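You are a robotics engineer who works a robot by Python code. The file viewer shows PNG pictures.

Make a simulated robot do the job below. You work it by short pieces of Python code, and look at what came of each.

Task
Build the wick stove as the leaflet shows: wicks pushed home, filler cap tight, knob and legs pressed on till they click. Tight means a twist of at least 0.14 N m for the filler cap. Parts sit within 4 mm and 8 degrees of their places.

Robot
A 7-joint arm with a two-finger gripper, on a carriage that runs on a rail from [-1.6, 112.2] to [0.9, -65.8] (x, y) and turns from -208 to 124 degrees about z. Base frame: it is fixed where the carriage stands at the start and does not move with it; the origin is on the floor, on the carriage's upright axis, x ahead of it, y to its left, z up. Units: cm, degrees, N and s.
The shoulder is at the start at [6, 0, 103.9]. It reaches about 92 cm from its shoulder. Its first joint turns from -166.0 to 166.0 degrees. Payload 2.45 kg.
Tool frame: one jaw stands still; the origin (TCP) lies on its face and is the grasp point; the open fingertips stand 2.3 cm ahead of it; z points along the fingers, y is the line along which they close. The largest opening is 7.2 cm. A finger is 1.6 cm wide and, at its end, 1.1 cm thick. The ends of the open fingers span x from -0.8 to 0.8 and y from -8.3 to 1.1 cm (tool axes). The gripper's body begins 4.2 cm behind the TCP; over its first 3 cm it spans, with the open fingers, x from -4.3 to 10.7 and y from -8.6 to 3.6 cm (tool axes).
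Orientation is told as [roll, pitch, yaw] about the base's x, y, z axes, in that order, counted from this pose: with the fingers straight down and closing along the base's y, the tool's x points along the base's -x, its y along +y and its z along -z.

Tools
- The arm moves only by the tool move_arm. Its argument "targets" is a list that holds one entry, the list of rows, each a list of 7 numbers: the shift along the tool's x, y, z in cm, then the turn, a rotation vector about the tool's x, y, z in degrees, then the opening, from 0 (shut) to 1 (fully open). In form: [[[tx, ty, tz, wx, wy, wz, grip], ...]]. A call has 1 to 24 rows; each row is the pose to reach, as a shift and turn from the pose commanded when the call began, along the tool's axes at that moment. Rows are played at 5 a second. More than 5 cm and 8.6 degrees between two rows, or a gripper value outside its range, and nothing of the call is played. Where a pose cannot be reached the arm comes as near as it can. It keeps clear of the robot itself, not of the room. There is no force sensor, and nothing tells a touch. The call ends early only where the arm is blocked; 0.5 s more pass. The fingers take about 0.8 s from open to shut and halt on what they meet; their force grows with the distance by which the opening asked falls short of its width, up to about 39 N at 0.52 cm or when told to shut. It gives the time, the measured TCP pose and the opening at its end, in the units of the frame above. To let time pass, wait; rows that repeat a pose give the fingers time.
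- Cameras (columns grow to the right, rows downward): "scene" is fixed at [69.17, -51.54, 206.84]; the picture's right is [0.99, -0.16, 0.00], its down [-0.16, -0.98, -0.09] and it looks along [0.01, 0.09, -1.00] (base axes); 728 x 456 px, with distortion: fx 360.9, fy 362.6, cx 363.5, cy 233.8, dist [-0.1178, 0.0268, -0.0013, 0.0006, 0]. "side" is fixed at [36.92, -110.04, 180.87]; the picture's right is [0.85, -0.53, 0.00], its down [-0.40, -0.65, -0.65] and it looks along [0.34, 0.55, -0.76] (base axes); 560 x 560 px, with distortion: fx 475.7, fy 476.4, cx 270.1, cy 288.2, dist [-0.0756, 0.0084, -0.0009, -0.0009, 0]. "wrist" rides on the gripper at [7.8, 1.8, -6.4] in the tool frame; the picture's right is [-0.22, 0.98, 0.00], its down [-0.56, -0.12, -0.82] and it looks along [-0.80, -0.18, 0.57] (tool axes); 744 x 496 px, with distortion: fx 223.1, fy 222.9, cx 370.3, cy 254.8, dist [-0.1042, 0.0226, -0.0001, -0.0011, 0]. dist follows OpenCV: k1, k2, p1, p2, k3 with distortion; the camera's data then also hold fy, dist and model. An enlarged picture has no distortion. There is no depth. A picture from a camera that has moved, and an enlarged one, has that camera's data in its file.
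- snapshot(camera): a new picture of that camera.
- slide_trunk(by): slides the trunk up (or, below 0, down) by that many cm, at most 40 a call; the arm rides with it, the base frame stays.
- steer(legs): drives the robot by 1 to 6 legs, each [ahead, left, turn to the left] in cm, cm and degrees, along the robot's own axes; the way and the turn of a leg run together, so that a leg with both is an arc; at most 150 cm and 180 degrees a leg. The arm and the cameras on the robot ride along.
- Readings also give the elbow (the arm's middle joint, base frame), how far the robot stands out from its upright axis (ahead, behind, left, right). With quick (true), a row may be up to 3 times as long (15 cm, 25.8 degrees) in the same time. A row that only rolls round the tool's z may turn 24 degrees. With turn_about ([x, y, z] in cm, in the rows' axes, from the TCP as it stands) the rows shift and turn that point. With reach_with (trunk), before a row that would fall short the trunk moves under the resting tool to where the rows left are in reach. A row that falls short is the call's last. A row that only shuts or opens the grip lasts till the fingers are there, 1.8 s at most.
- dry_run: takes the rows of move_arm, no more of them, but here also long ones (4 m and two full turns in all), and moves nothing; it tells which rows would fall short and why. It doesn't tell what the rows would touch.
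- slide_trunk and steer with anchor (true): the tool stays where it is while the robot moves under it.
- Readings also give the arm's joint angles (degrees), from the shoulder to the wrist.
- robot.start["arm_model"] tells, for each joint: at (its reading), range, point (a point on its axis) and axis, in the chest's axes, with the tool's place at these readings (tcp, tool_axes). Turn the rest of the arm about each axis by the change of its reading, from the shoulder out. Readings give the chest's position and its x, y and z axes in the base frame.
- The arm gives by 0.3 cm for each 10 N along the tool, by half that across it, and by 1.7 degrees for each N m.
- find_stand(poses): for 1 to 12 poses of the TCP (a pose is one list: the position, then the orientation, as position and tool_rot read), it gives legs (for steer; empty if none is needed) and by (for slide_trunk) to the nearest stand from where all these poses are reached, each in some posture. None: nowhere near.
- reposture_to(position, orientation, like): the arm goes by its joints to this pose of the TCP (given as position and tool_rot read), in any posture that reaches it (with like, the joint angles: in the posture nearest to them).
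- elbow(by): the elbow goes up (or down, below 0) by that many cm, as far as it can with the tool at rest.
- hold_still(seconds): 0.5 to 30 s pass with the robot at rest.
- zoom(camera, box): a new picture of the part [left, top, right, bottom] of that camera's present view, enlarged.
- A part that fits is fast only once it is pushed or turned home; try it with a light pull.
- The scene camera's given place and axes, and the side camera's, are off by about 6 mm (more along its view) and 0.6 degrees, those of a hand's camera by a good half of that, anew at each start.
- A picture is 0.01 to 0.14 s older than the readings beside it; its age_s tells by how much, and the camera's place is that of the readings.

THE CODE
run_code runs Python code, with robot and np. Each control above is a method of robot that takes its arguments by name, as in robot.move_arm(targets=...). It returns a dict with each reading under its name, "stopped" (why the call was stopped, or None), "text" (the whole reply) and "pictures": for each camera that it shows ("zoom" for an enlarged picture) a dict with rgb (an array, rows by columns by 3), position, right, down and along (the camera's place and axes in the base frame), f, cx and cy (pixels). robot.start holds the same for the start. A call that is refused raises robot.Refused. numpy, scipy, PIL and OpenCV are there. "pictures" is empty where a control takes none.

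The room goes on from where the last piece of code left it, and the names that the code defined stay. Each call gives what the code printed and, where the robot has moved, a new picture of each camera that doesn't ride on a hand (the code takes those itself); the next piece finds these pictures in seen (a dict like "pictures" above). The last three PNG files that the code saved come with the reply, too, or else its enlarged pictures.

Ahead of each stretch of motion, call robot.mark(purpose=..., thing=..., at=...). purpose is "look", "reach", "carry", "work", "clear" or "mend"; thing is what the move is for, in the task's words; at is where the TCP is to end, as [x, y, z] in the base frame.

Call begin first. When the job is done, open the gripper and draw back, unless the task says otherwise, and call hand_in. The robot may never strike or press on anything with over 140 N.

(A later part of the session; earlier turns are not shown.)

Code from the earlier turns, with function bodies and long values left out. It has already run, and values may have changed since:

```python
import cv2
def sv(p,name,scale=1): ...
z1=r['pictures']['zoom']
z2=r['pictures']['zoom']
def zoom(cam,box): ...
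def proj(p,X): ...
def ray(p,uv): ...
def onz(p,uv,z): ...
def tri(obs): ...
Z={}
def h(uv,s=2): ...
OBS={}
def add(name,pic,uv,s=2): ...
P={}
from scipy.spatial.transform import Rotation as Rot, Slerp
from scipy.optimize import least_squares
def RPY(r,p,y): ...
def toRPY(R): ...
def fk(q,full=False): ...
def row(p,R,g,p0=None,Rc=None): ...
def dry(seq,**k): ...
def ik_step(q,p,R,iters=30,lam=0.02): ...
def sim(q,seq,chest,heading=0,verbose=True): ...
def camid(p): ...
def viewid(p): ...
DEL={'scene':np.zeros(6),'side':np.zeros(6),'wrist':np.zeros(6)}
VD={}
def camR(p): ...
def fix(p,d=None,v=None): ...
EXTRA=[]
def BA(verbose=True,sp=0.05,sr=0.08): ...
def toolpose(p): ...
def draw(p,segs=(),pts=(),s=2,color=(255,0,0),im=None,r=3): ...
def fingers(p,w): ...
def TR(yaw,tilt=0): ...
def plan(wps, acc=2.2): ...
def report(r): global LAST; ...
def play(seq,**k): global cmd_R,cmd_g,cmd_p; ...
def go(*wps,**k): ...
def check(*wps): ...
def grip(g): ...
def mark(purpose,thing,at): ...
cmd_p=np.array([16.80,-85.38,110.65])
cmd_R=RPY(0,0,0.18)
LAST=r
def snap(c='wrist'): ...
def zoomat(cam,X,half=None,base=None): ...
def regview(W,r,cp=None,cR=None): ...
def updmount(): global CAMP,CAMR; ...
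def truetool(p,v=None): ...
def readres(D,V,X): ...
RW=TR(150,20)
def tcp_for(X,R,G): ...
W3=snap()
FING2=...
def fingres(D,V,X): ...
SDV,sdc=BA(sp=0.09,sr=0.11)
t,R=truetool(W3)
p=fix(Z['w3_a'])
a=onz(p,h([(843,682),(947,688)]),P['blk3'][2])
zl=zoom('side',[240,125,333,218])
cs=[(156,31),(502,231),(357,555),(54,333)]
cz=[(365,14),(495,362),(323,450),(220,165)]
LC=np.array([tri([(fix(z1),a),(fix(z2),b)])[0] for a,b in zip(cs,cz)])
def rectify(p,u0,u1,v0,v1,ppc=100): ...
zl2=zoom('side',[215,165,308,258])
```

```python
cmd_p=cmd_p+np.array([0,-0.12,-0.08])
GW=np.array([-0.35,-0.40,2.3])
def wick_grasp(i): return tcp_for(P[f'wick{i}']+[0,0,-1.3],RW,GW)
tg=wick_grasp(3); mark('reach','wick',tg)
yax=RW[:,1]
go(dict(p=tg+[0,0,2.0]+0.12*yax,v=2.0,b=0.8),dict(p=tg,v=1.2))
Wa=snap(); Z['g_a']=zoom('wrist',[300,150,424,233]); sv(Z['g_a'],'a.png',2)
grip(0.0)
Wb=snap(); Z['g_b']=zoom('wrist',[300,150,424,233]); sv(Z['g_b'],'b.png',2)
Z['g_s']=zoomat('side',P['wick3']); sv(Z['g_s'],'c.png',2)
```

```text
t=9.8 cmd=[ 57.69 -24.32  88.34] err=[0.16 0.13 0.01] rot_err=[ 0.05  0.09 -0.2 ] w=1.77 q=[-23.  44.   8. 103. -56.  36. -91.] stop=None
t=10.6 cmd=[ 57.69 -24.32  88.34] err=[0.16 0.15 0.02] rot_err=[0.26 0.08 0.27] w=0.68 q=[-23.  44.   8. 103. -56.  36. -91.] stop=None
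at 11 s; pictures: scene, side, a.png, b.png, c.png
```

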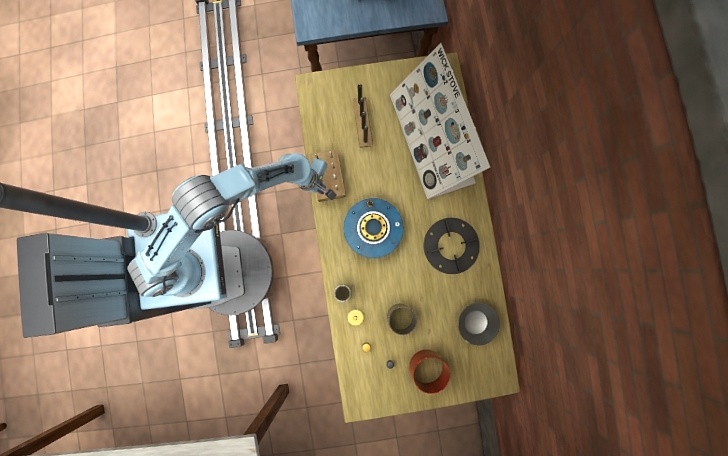

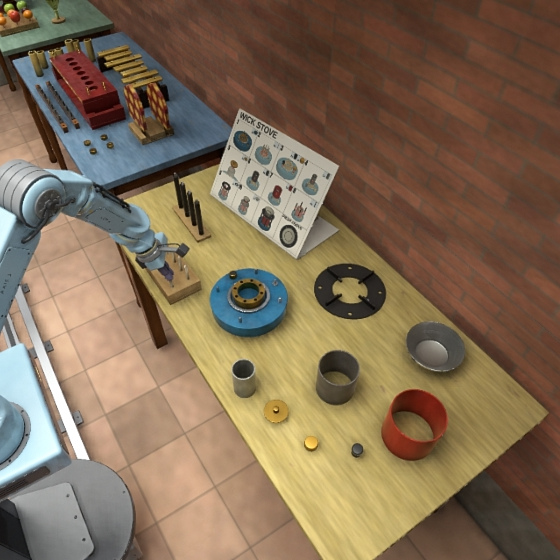

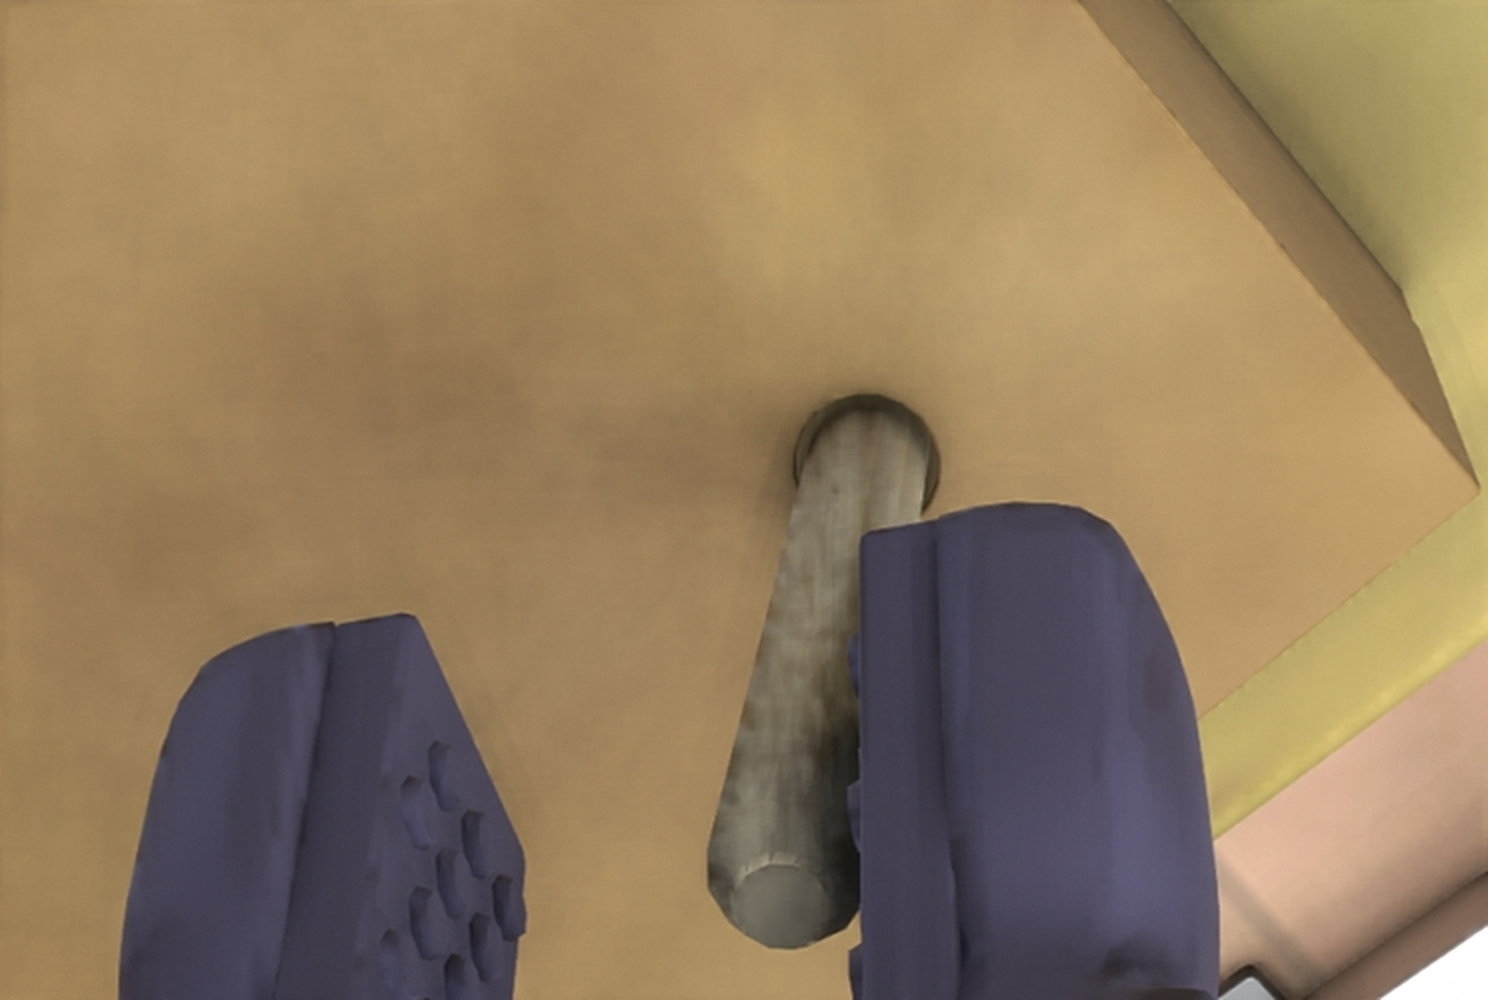

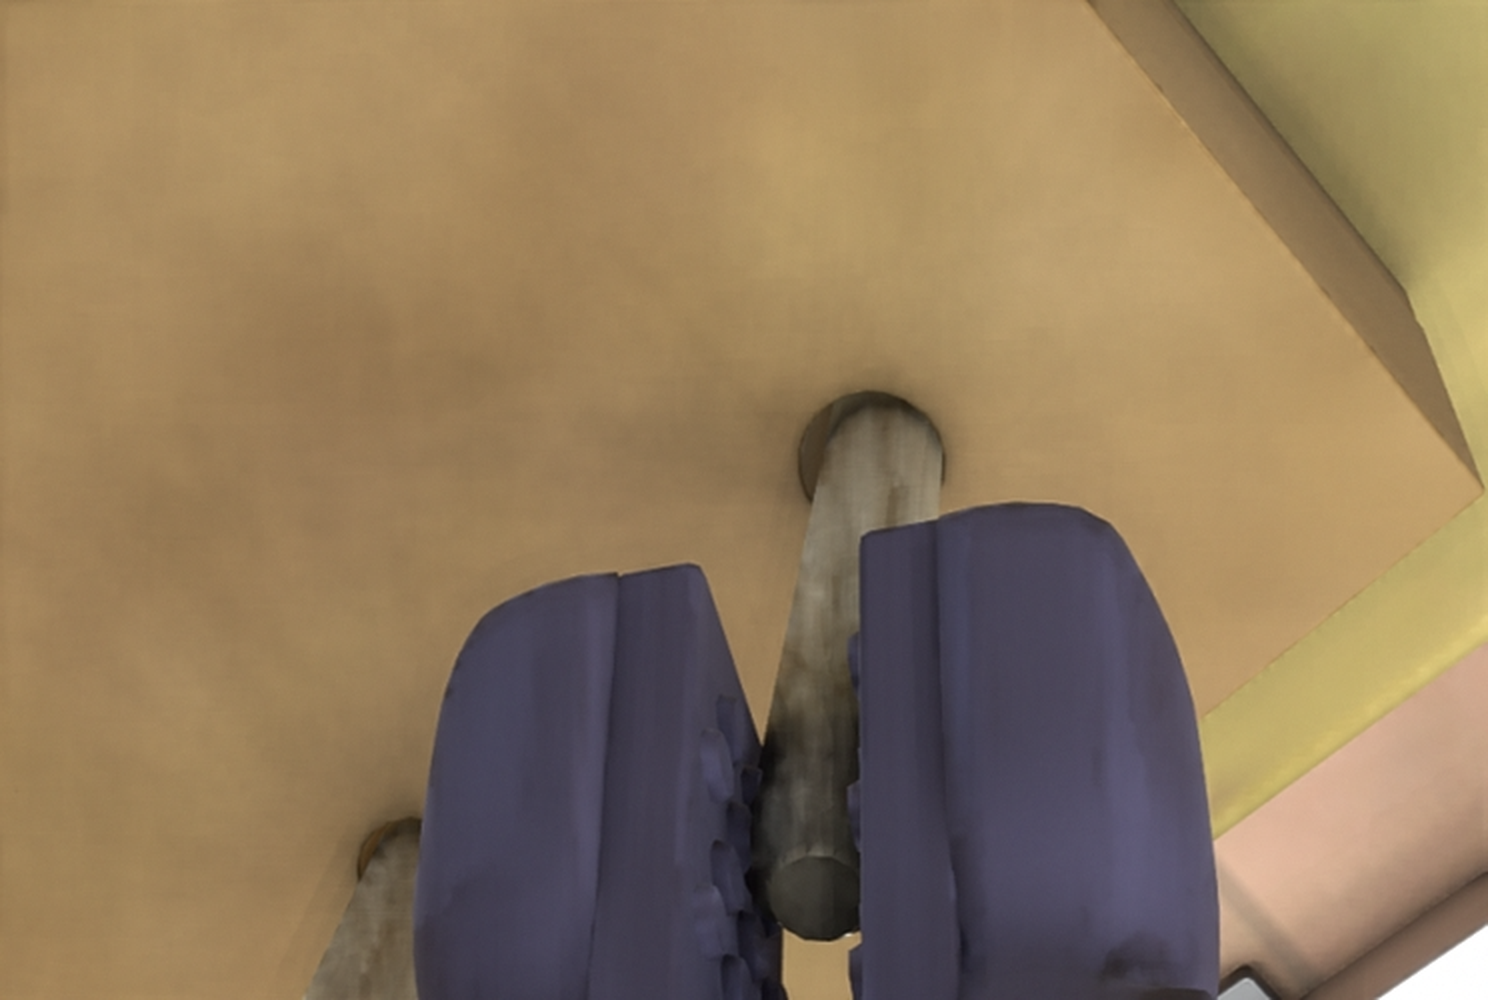

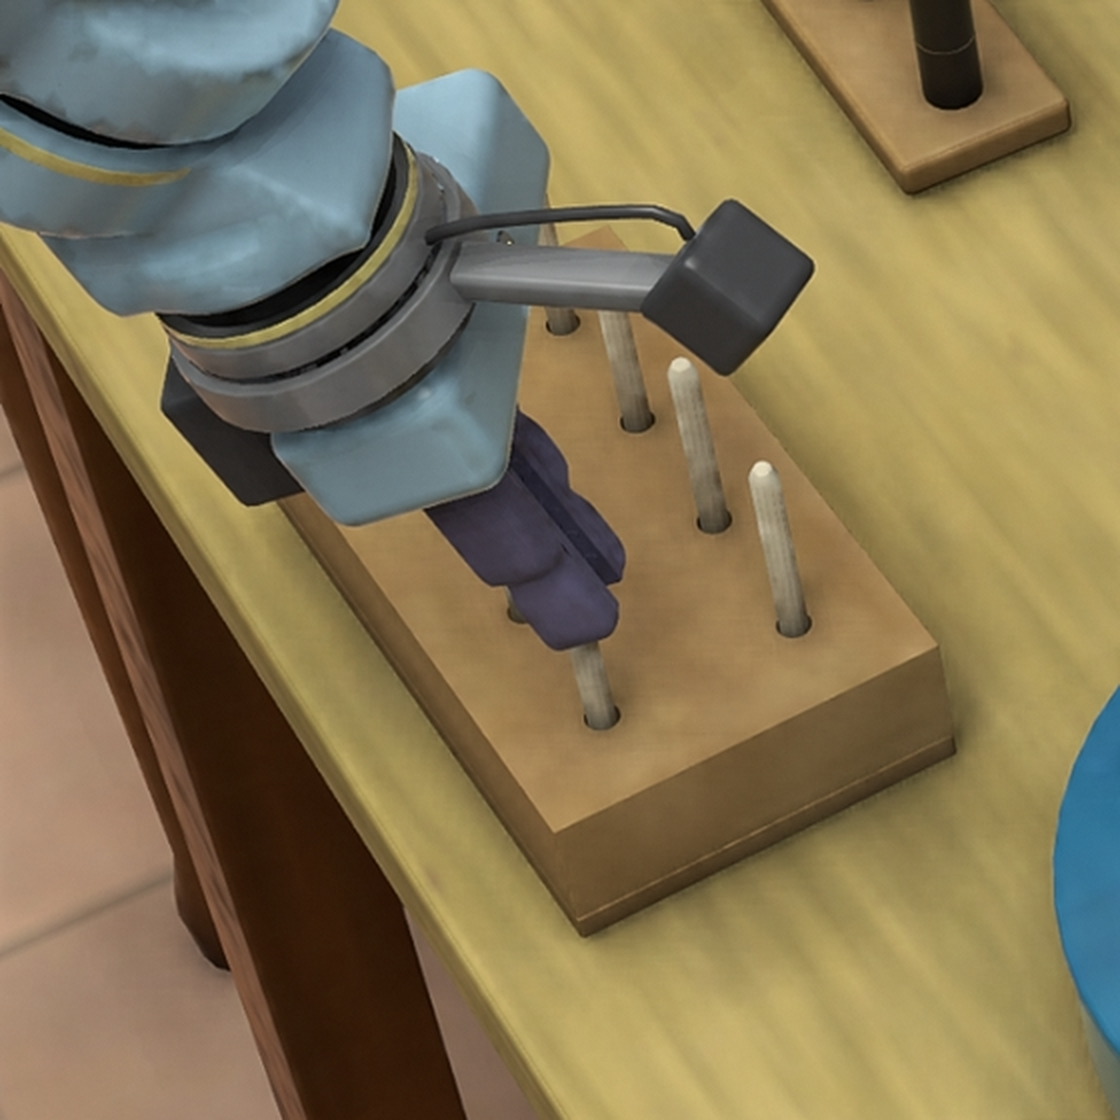

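```python
regview(Wb,LAST,cmd_p.copy(),cmd_R.copy())
GH=np.array([-0.35,-0.34,2.3]); LW=9.0
def wick_above(j,dz): return tcp_for(P[f'hole{j}']+[0,0,dz+LW-1.3],RW,GH)
def carry_wick(j,dz=0.7,off=np.zeros(3)):
    tg=wick_above(j,dz)+off; mark('carry','wick',wick_above(j,-(LW-1.65)))
    top=cmd_p[2]+10.6
    go(dict(p=cmd_p+[0,0,4.0],v=2.2,b=0.3),dict(p=[cmd_p[0],cmd_p[1],top],v=4.0,b=2.0),dict(p=[tg[0],tg[1],top],b=1.6),dict(p=tg,v=2.0))
carry_wick(6)
W4=snap(); regview(W4,LAST,cmd_p.copy(),cmd_R.copy())
HOLES=[P[f'hole{i}'] for i in range(8)]
Z['w4_a']=zoomat('wrist',P['hole6']+[0,0,0.5],base=W4); Z['w4_b']=zoomat('wrist',HOLES+[P[k] for k in ['neck','stud0','stud3']],base=W4); Z['w4_s']=zoomat('side',P['hole6']+[0,0,3])
tip=P['hole6']+[0,0,0.7]
for k,f in zip(['w4_a','w4_b','w4_s'],'abc'):
    p=fix(Z[k]); im=draw(p,pts=[P[n] for n in P if n.startswith(('hole','stud','neck','spin'))],r=2); sv(draw(p,segs=[np.array([tip,tip+[0,0,7]])],im=im,color=(0,255,0)),f+'.png')
```

```text
t=13.1 cmd=[ 69.71 -39.4   96.2 ] err=[0.01 0.2  0.15] rot_err=[0.18 0.13 0.23] w=0.68 q=[  -0.   44.   15.   85.  -48.   48. -128.] stop=None
at 13 s; pictures: scene, side, a.png, b.png, c.png
```

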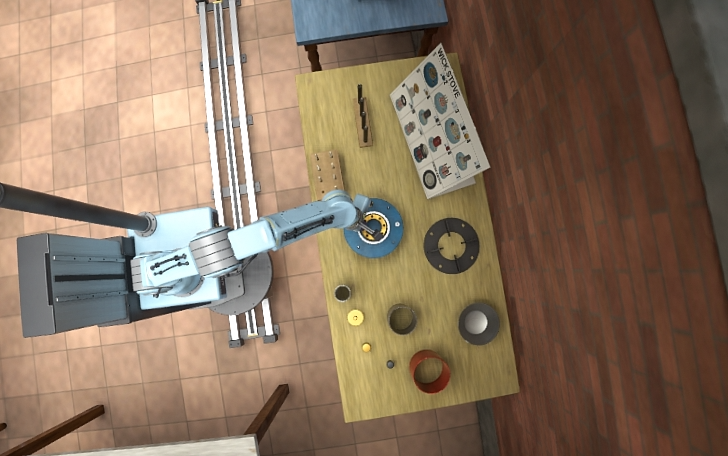

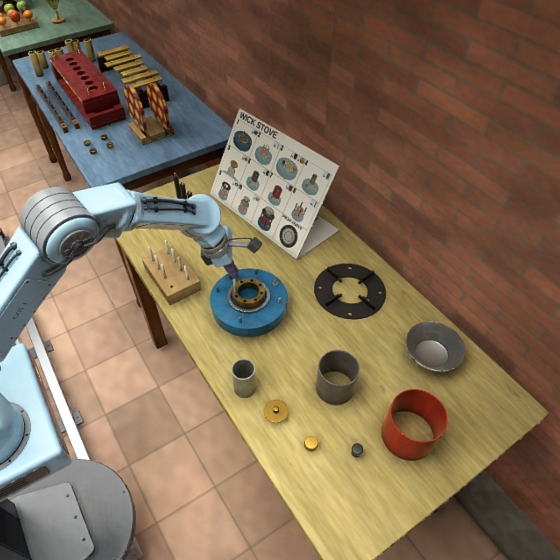

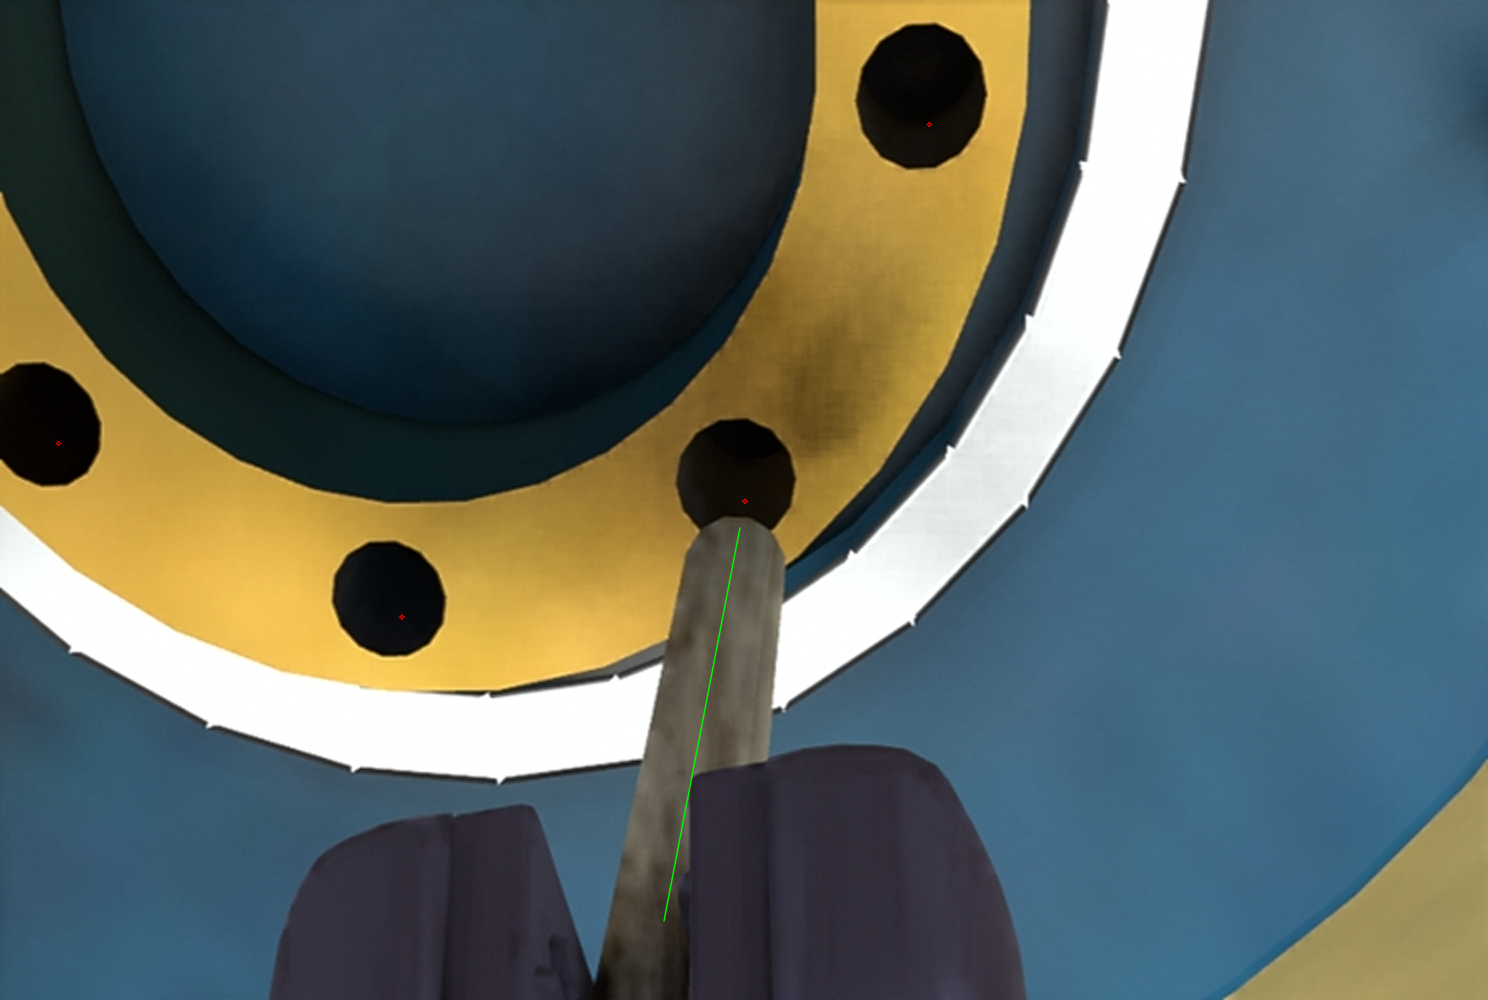

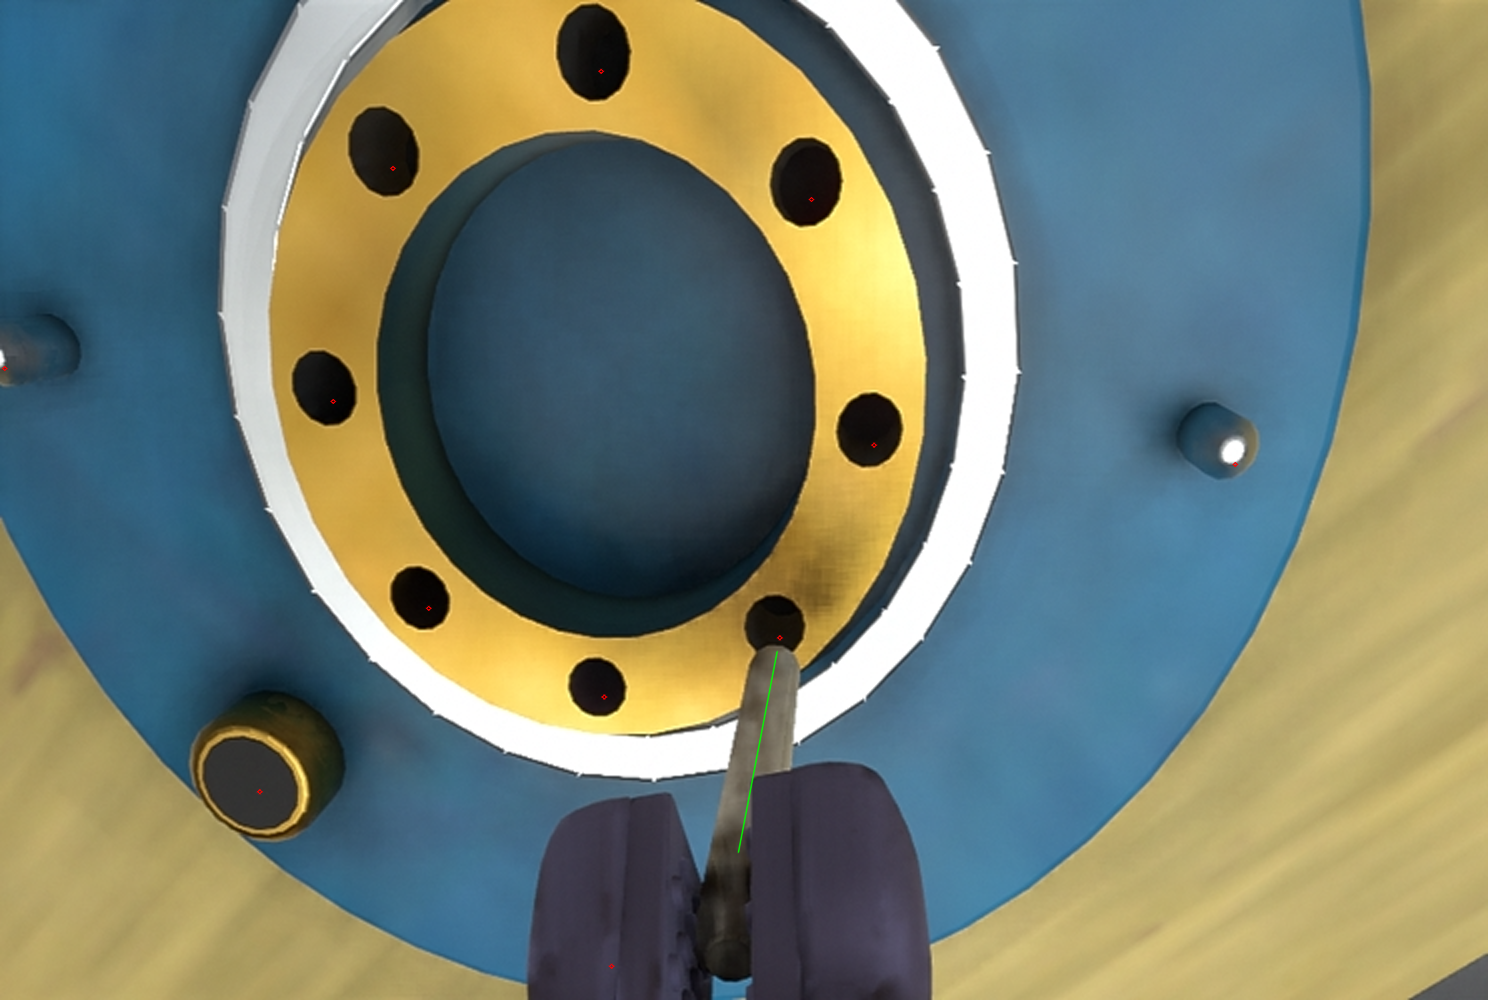

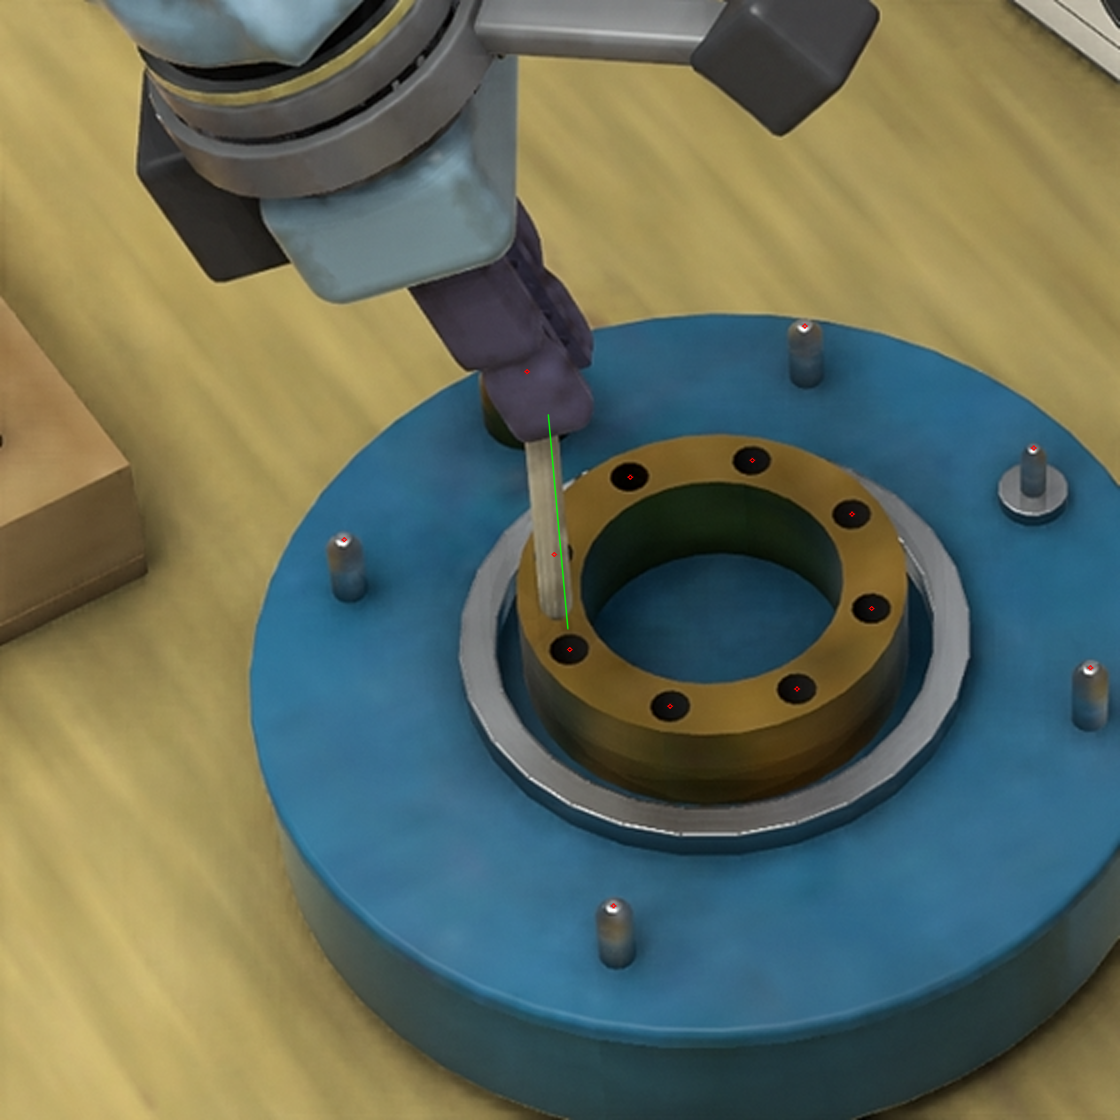

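```python
from scipy import ndimage as ndi
def blob(p,uv0,rad,dark=True,thr=None):
    g=p['rgb'].astype(float)[...,0]; H,W=g.shape
    x0,y0=np.round(uv0).astype(int); R=int(rad*2.2)
    xa,xb,ya,yb=max(0,x0-R),min(W,x0+R+1),max(0,y0-R),min(H,y0+R+1)
    if xb-xa<4 or yb-ya<4: return None
    s=g[ya:yb,xa:xb]
    if thr is None: thr=(np.percentile(s,3)+np.percentile(s,85))/2
    m=s<thr if dark else s>thr
    lab,n=ndi.label(m)
    if not(0<=y0-ya<lab.shape[0] and 0<=x0-xa<lab.shape[1]): return None
    l=lab[y0-ya,x0-xa]
    if l==0: return None
    mm=ndi.binary_fill_holes(lab==l)
    if mm[0].any() or mm[-1].any() or mm[:,0].any() or mm[:,-1].any(): return None
    yy,xx=np.nonzero(mm); return np.array([xx.mean()+xa,yy.mean()+ya]),np.sqrt(mm.sum()/np.pi)
p=Z['w4_b']; q=fix(p)
for i in range(8):
    if i==6: continue
    uv=proj(q,P[f'hole{i}'])[0]; b=blob(p,uv,0.5*p['f']/np.dot(P[f'hole{i}']-q['position'],q['along'])); print(i,b)
    if b: OBS[f'hole{i}'].append((p,b[0]))
add('hole6',Z['w4_a'],(736,479)); add('stud3',p,(1233,450)); add('neck',p,(250,782))
updmount(); SDV,sdc=BA(sp=0.09,sr=0.11)
t,R=truetool(W4); print('true-cmd',t-cmd_p,toRPY(R)); t3,R3=truetool(W3); print(t3)
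X,e=tri([(fix(Z['w4_a']),h((735,547))),(fix(Z['w4_s']),h((556,615)))]); print('tip',X,e,X-P['hole6'])
for i in range(8): print(P[f'hole{i}'],end=' ')
print(); print('tip in tool frame',R.T@(X-t),'expected',GH+RW.T@[0,0,-7.7])
```

```text
0 (array([209.56, 298.44]), np.float64(15.191269449366246))
1 (array([161.62, 193.53]), np.float64(17.14059581658814))
2 (array([191.29,  75.3 ]), np.float64(19.730509136937545))
3 (array([296.26,  25.66]), np.float64(21.03451311049222))
4 (array([402.57,  90.53]), np.float64(19.915173064399998))
5 (array([434.25, 214.55]), np.float64(17.334489682638438))
7 (array([298.22, 343.02]), np.float64(14.461313744703505))
  big side None blk0 [ 0.31 -1.69]
  big wrist 1 tube2 [-1.87  0.63]
rms 0.5184348061078126
{'scene': array([-0.37,  0.37, -0.29,  0.14, -0.08, -0.99]), 'side': array([-0.34, -0.06, -0.72, -0.07,  0.16,  0.48]), 'wrist': array([-0.18,  0.08,  0.35,  0.02,  0.2 , -0.2 ])}
[[ 0.08 -0.07 -0.06  0.08 -0.02  0.01]
 [ 0.03 -0.04 -0.05  0.03  0.    0.03]
 [ 0.03  0.1   0.01 -0.    0.1   0.04]
 [-0.08  0.01  0.01  0.04 -0.05 -0.03]
 [ 0.02  0.03  0.08 -0.07  0.02 -0.01]]
true-cmd [-0.02  0.04  0.14] [ -0.03  19.85 150.15]
[ 57.53 -24.5   92.56]
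tip [ 70.17 -39.19  86.7 ] [0.03, 0.03] [-0.18  0.08  1.19]
[ 73.94 -35.66  85.5 ] [ 76.49 -36.69  85.5 ] [ 77.54 -39.23  85.51] [ 76.49 -41.78  85.5 ] [ 73.96 -42.84  85.5 ] [ 71.41 -41.79  85.5 ] [ 70.35 -39.26  85.51] [ 71.4  -36.72  85.5 ] 
tip in tool frame [-2.96 -0.39  9.18] expected [-2.98 -0.34  9.54]
at 13 s; pictures: none, as the robot has not moved
```

```python
base=cmd_p.copy()
mark('work','wick',[69.8,-39.36,88.0])
go(dict(p=base+[0.18,-0.08,-0.6],v=0.8,b=0.3),dict(p=base+[0.18,-0.08,-2.2],v=0.7))
Z['i_a']=zoomat('wrist',P['hole6']+[0,0,0.5]); Z['i_s']=zoomat('side',P['hole6']+[0,0,3]); sv(Z['i_a'],'a.png',1.5); sv(Z['i_s'],'b.png',1.5)
```

```text
t=14.2 cmd=[ 69.89 -39.48  94.  ] err=[0.03 0.08 0.01] rot_err=[0.18 0.13 0.23] w=0.68 q=[  -1.   46.   14.   85.  -49.   45. -126.] stop=None
at 14 s; pictures: scene, side, a.png, b.png
```

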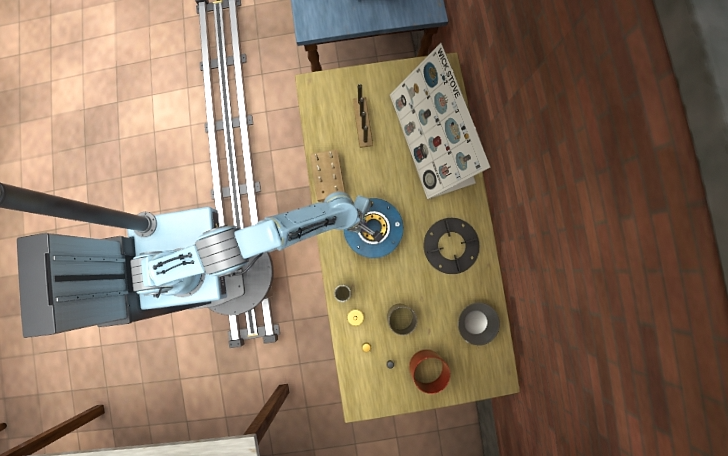

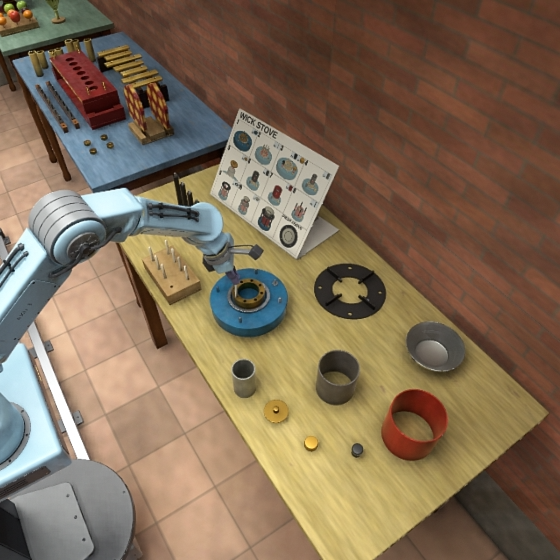

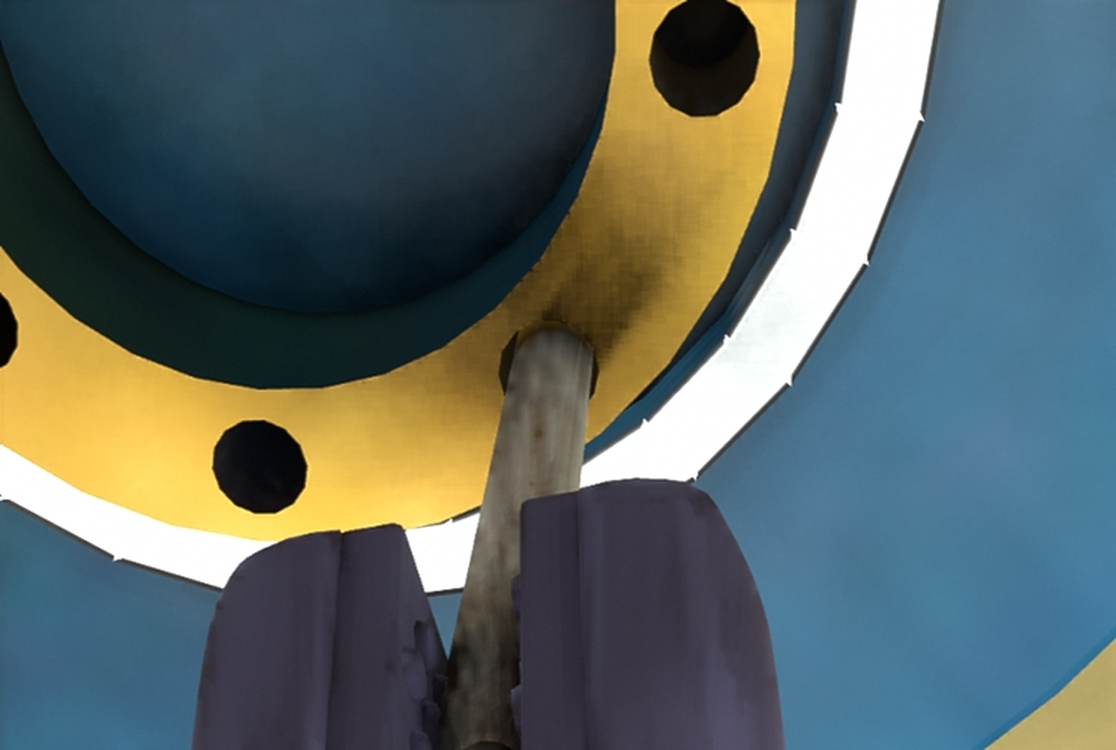

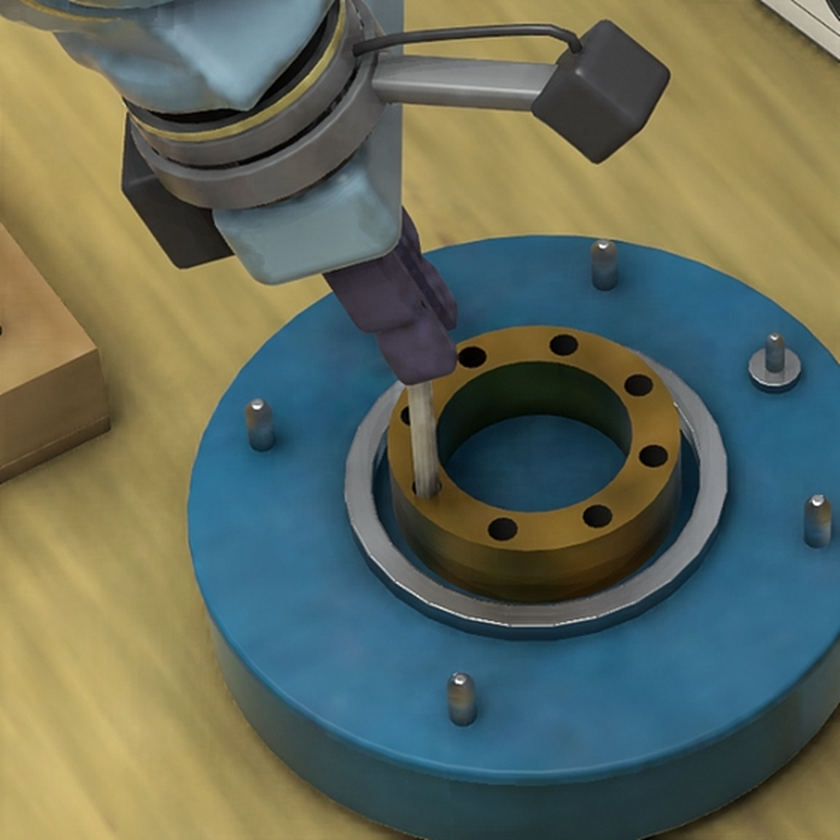

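```python
def pnp(W,obs,r=None):
    # obs: list of (pic, X, uv)
    r=r or LAST; rp=np.array(r['position']); rR=RPY(*r['tool_rot'])
    def f(v):
        out=[v/[.1,.1,.1,.12,.12,.12]]
        t,R=truetool(W,v); out+=[(t-rp)/0.1,np.degrees(Rot.from_matrix(R@rR.T).as_rotvec())/0.12]
        for p,X,uv in obs:
            q=fix(p,None,v); out.append((proj(q,X)[0]-uv)/np.hypot(0.6,0.01*p['f']/np.linalg.norm(X-q['position'])))
        return np.concatenate(out)
    s=least_squares(f,np.zeros(6),loss='soft_l1',f_scale=2); VD[viewid(W)]=s.x
    t,R=truetool(W); print('pnp n=%d rms=%.2f'%(len(obs),np.sqrt(np.mean(s.fun[12:]**2)) if obs else 0),'true-cmd',t-cmd_p,'rot',np.degrees(Rot.from_matrix(R@cmd_R.T).as_rotvec()))
    return t,R
FILLED={}
def ringview(skip=(),extra=()):
    W=snap(); p=zoomat('wrist',HOLES,base=W); q=fix(p); obs=[]
    for i in range(8):
        if i in skip or i in FILLED: continue
        X=P[f'hole{i}']; rad=0.43*p['f']/np.dot(X-q['position'],q['along']); b=blob(p,proj(q,X)[0],rad*1.3)
        if b and 0.75<b[1]/rad<1.3: obs.append((p,X,b[0]))
    return W,p,obs
go(dict(p=[69.82,-39.38,89.2],v=2.0,b=0.5),dict(p=[69.82,-39.38,88.05],v=0.6))
W,p,obs=ringview(skip=[6]); t,R=pnp(W,obs)
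sv(draw(fix(p),pts=HOLES),'a.png'); Z['j_a']=zoom('wrist',[300,150,424,233]); sv(Z['j_a'],'b.png',2); sv(zoomat('side',P['hole6']+[0,0,3]),'c.png',1.5)
```

```text
t=15.4 cmd=[ 69.82 -39.38  88.05] err=[-0.09  0.08  0.24] rot_err=[-0.05 -0.09 -0.1 ] w=0.68 q=[  -2.   51.   11.   87.  -51.   38. -118.] stop=None
pnp n=5 rms=0.30 true-cmd [-0.02  0.    0.2 ] rot [-0.01 -0.13  0.04]
at 15 s; pictures: scene, side, a.png, b.png, c.png
```

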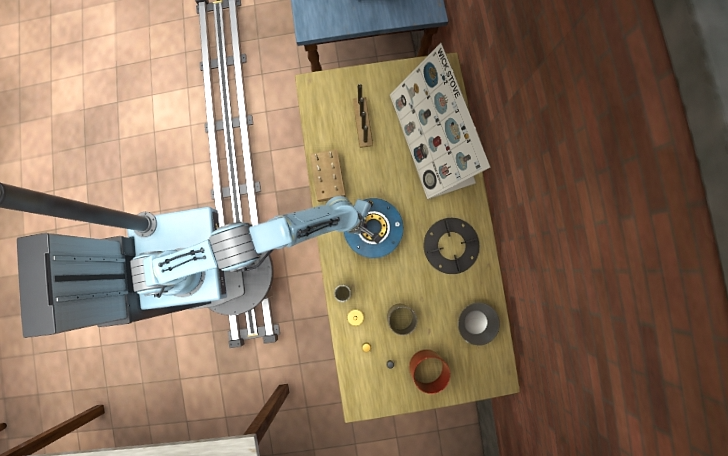

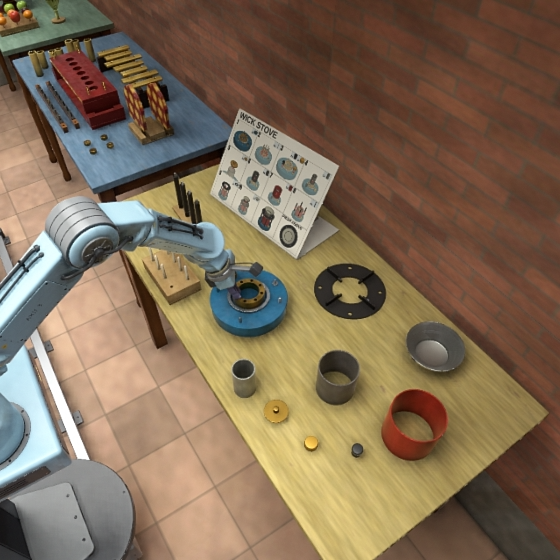

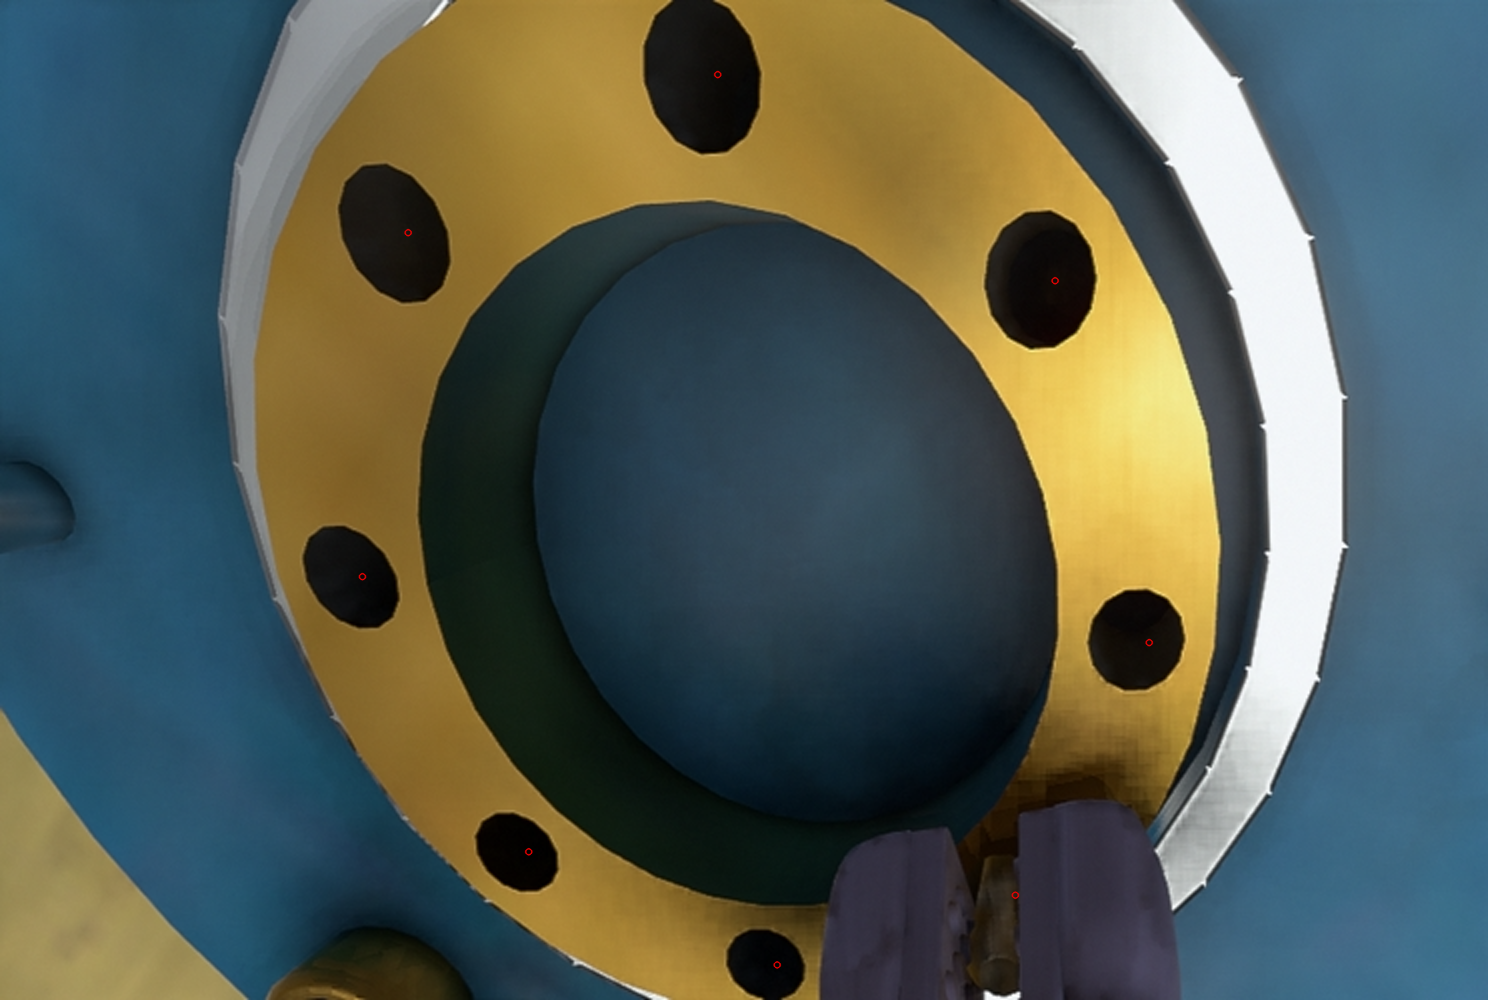

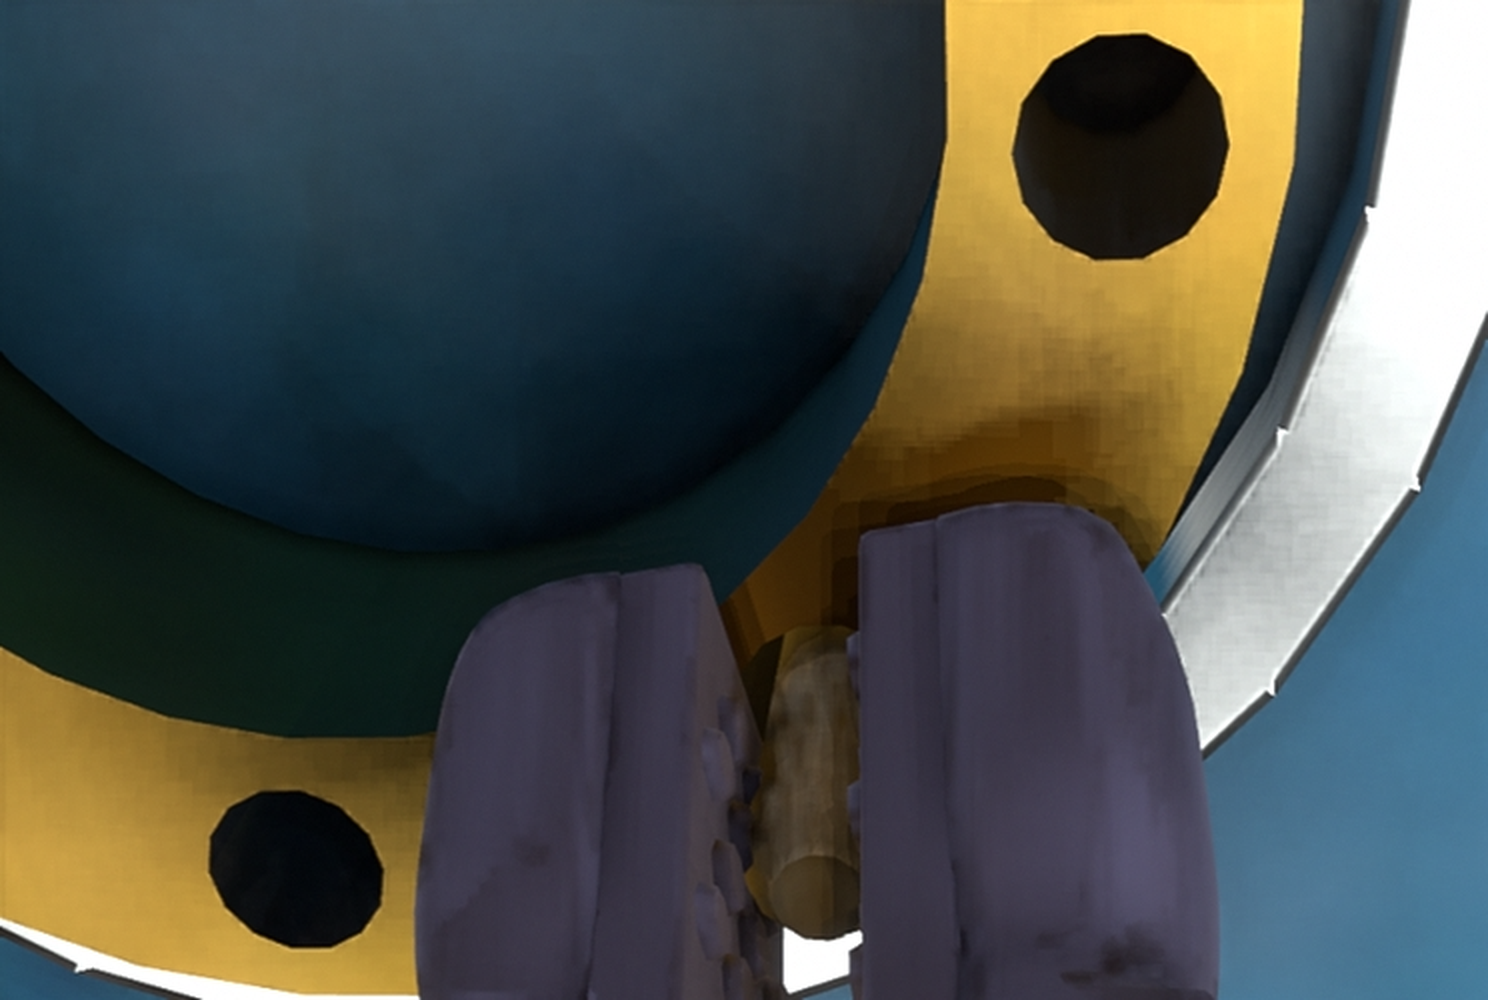

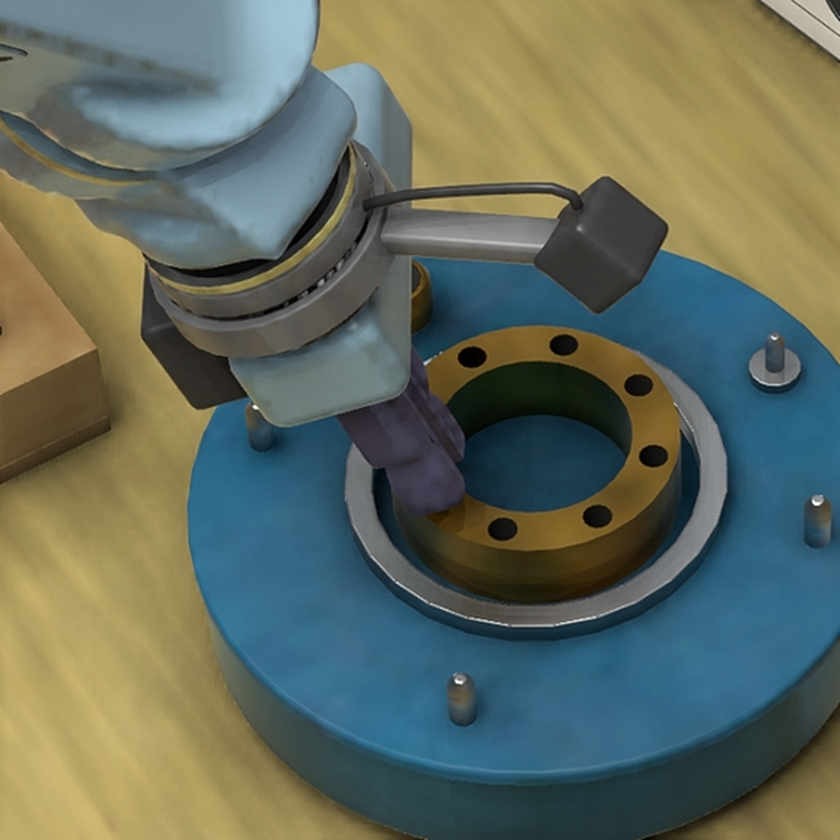

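```python
print(viewid(W),viewid(p),viewid(Z['j_a']))
CUR=[None]
def snap(c='wrist'):
    p=robot.snapshot(camera=c)['pictures'][c]
    if c=='wrist': CUR[0]=p
    return p
def zoom(cam,box):
    p=robot.zoom(camera=cam,box=[float(b) for b in box])['pictures']['zoom']
    if cam=='wrist' and CUR[0] is not None and np.linalg.norm(CUR[0]['position']-p['position'])<0.6:
        for k in ('position','right','down','along'): p[k]=CUR[0][k]
    return p
go(dict(p=[69.82,-39.38,87.65],v=0.4))
W,p,obs=ringview(skip=[6]); t,R=pnp(W,obs); print(t)
sv(draw(fix(p),pts=HOLES),'a.png'); Z['j_b']=zoom('wrist',[300,150,424,233]); sv(Z['j_b'],'b.png',2)
```

```text
(np.float64(73.5), np.float64(-43.43), np.float64(96.78), np.float64(-0.39), np.float64(0.4323), np.float64(-0.8131)) (np.float64(73.5), np.float64(-43.43), np.float64(96.78), np.float64(-0.39), np.float64(0.4323), np.float64(-0.8131)) (np.float64(73.5), np.float64(-43.43), np.float64(96.78), np.float64(-0.39), np.float64(0.4323), np.float64(-0.8131))
t=15.8 cmd=[ 69.82 -39.38  87.65] err=[-0.1   0.09  0.63] rot_err=[-0.02 -0.22 -0.07] w=0.68 q=[  -2.   51.   11.   87.  -51.   38. -118.] stop=None
pnp n=5 rms=0.30 true-cmd [-0.03  0.01  0.6 ] rot [ 0.01 -0.25  0.07]
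[ 69.79 -39.37  88.25]
at 16 s; pictures: scene, side, a.png, b.png
```

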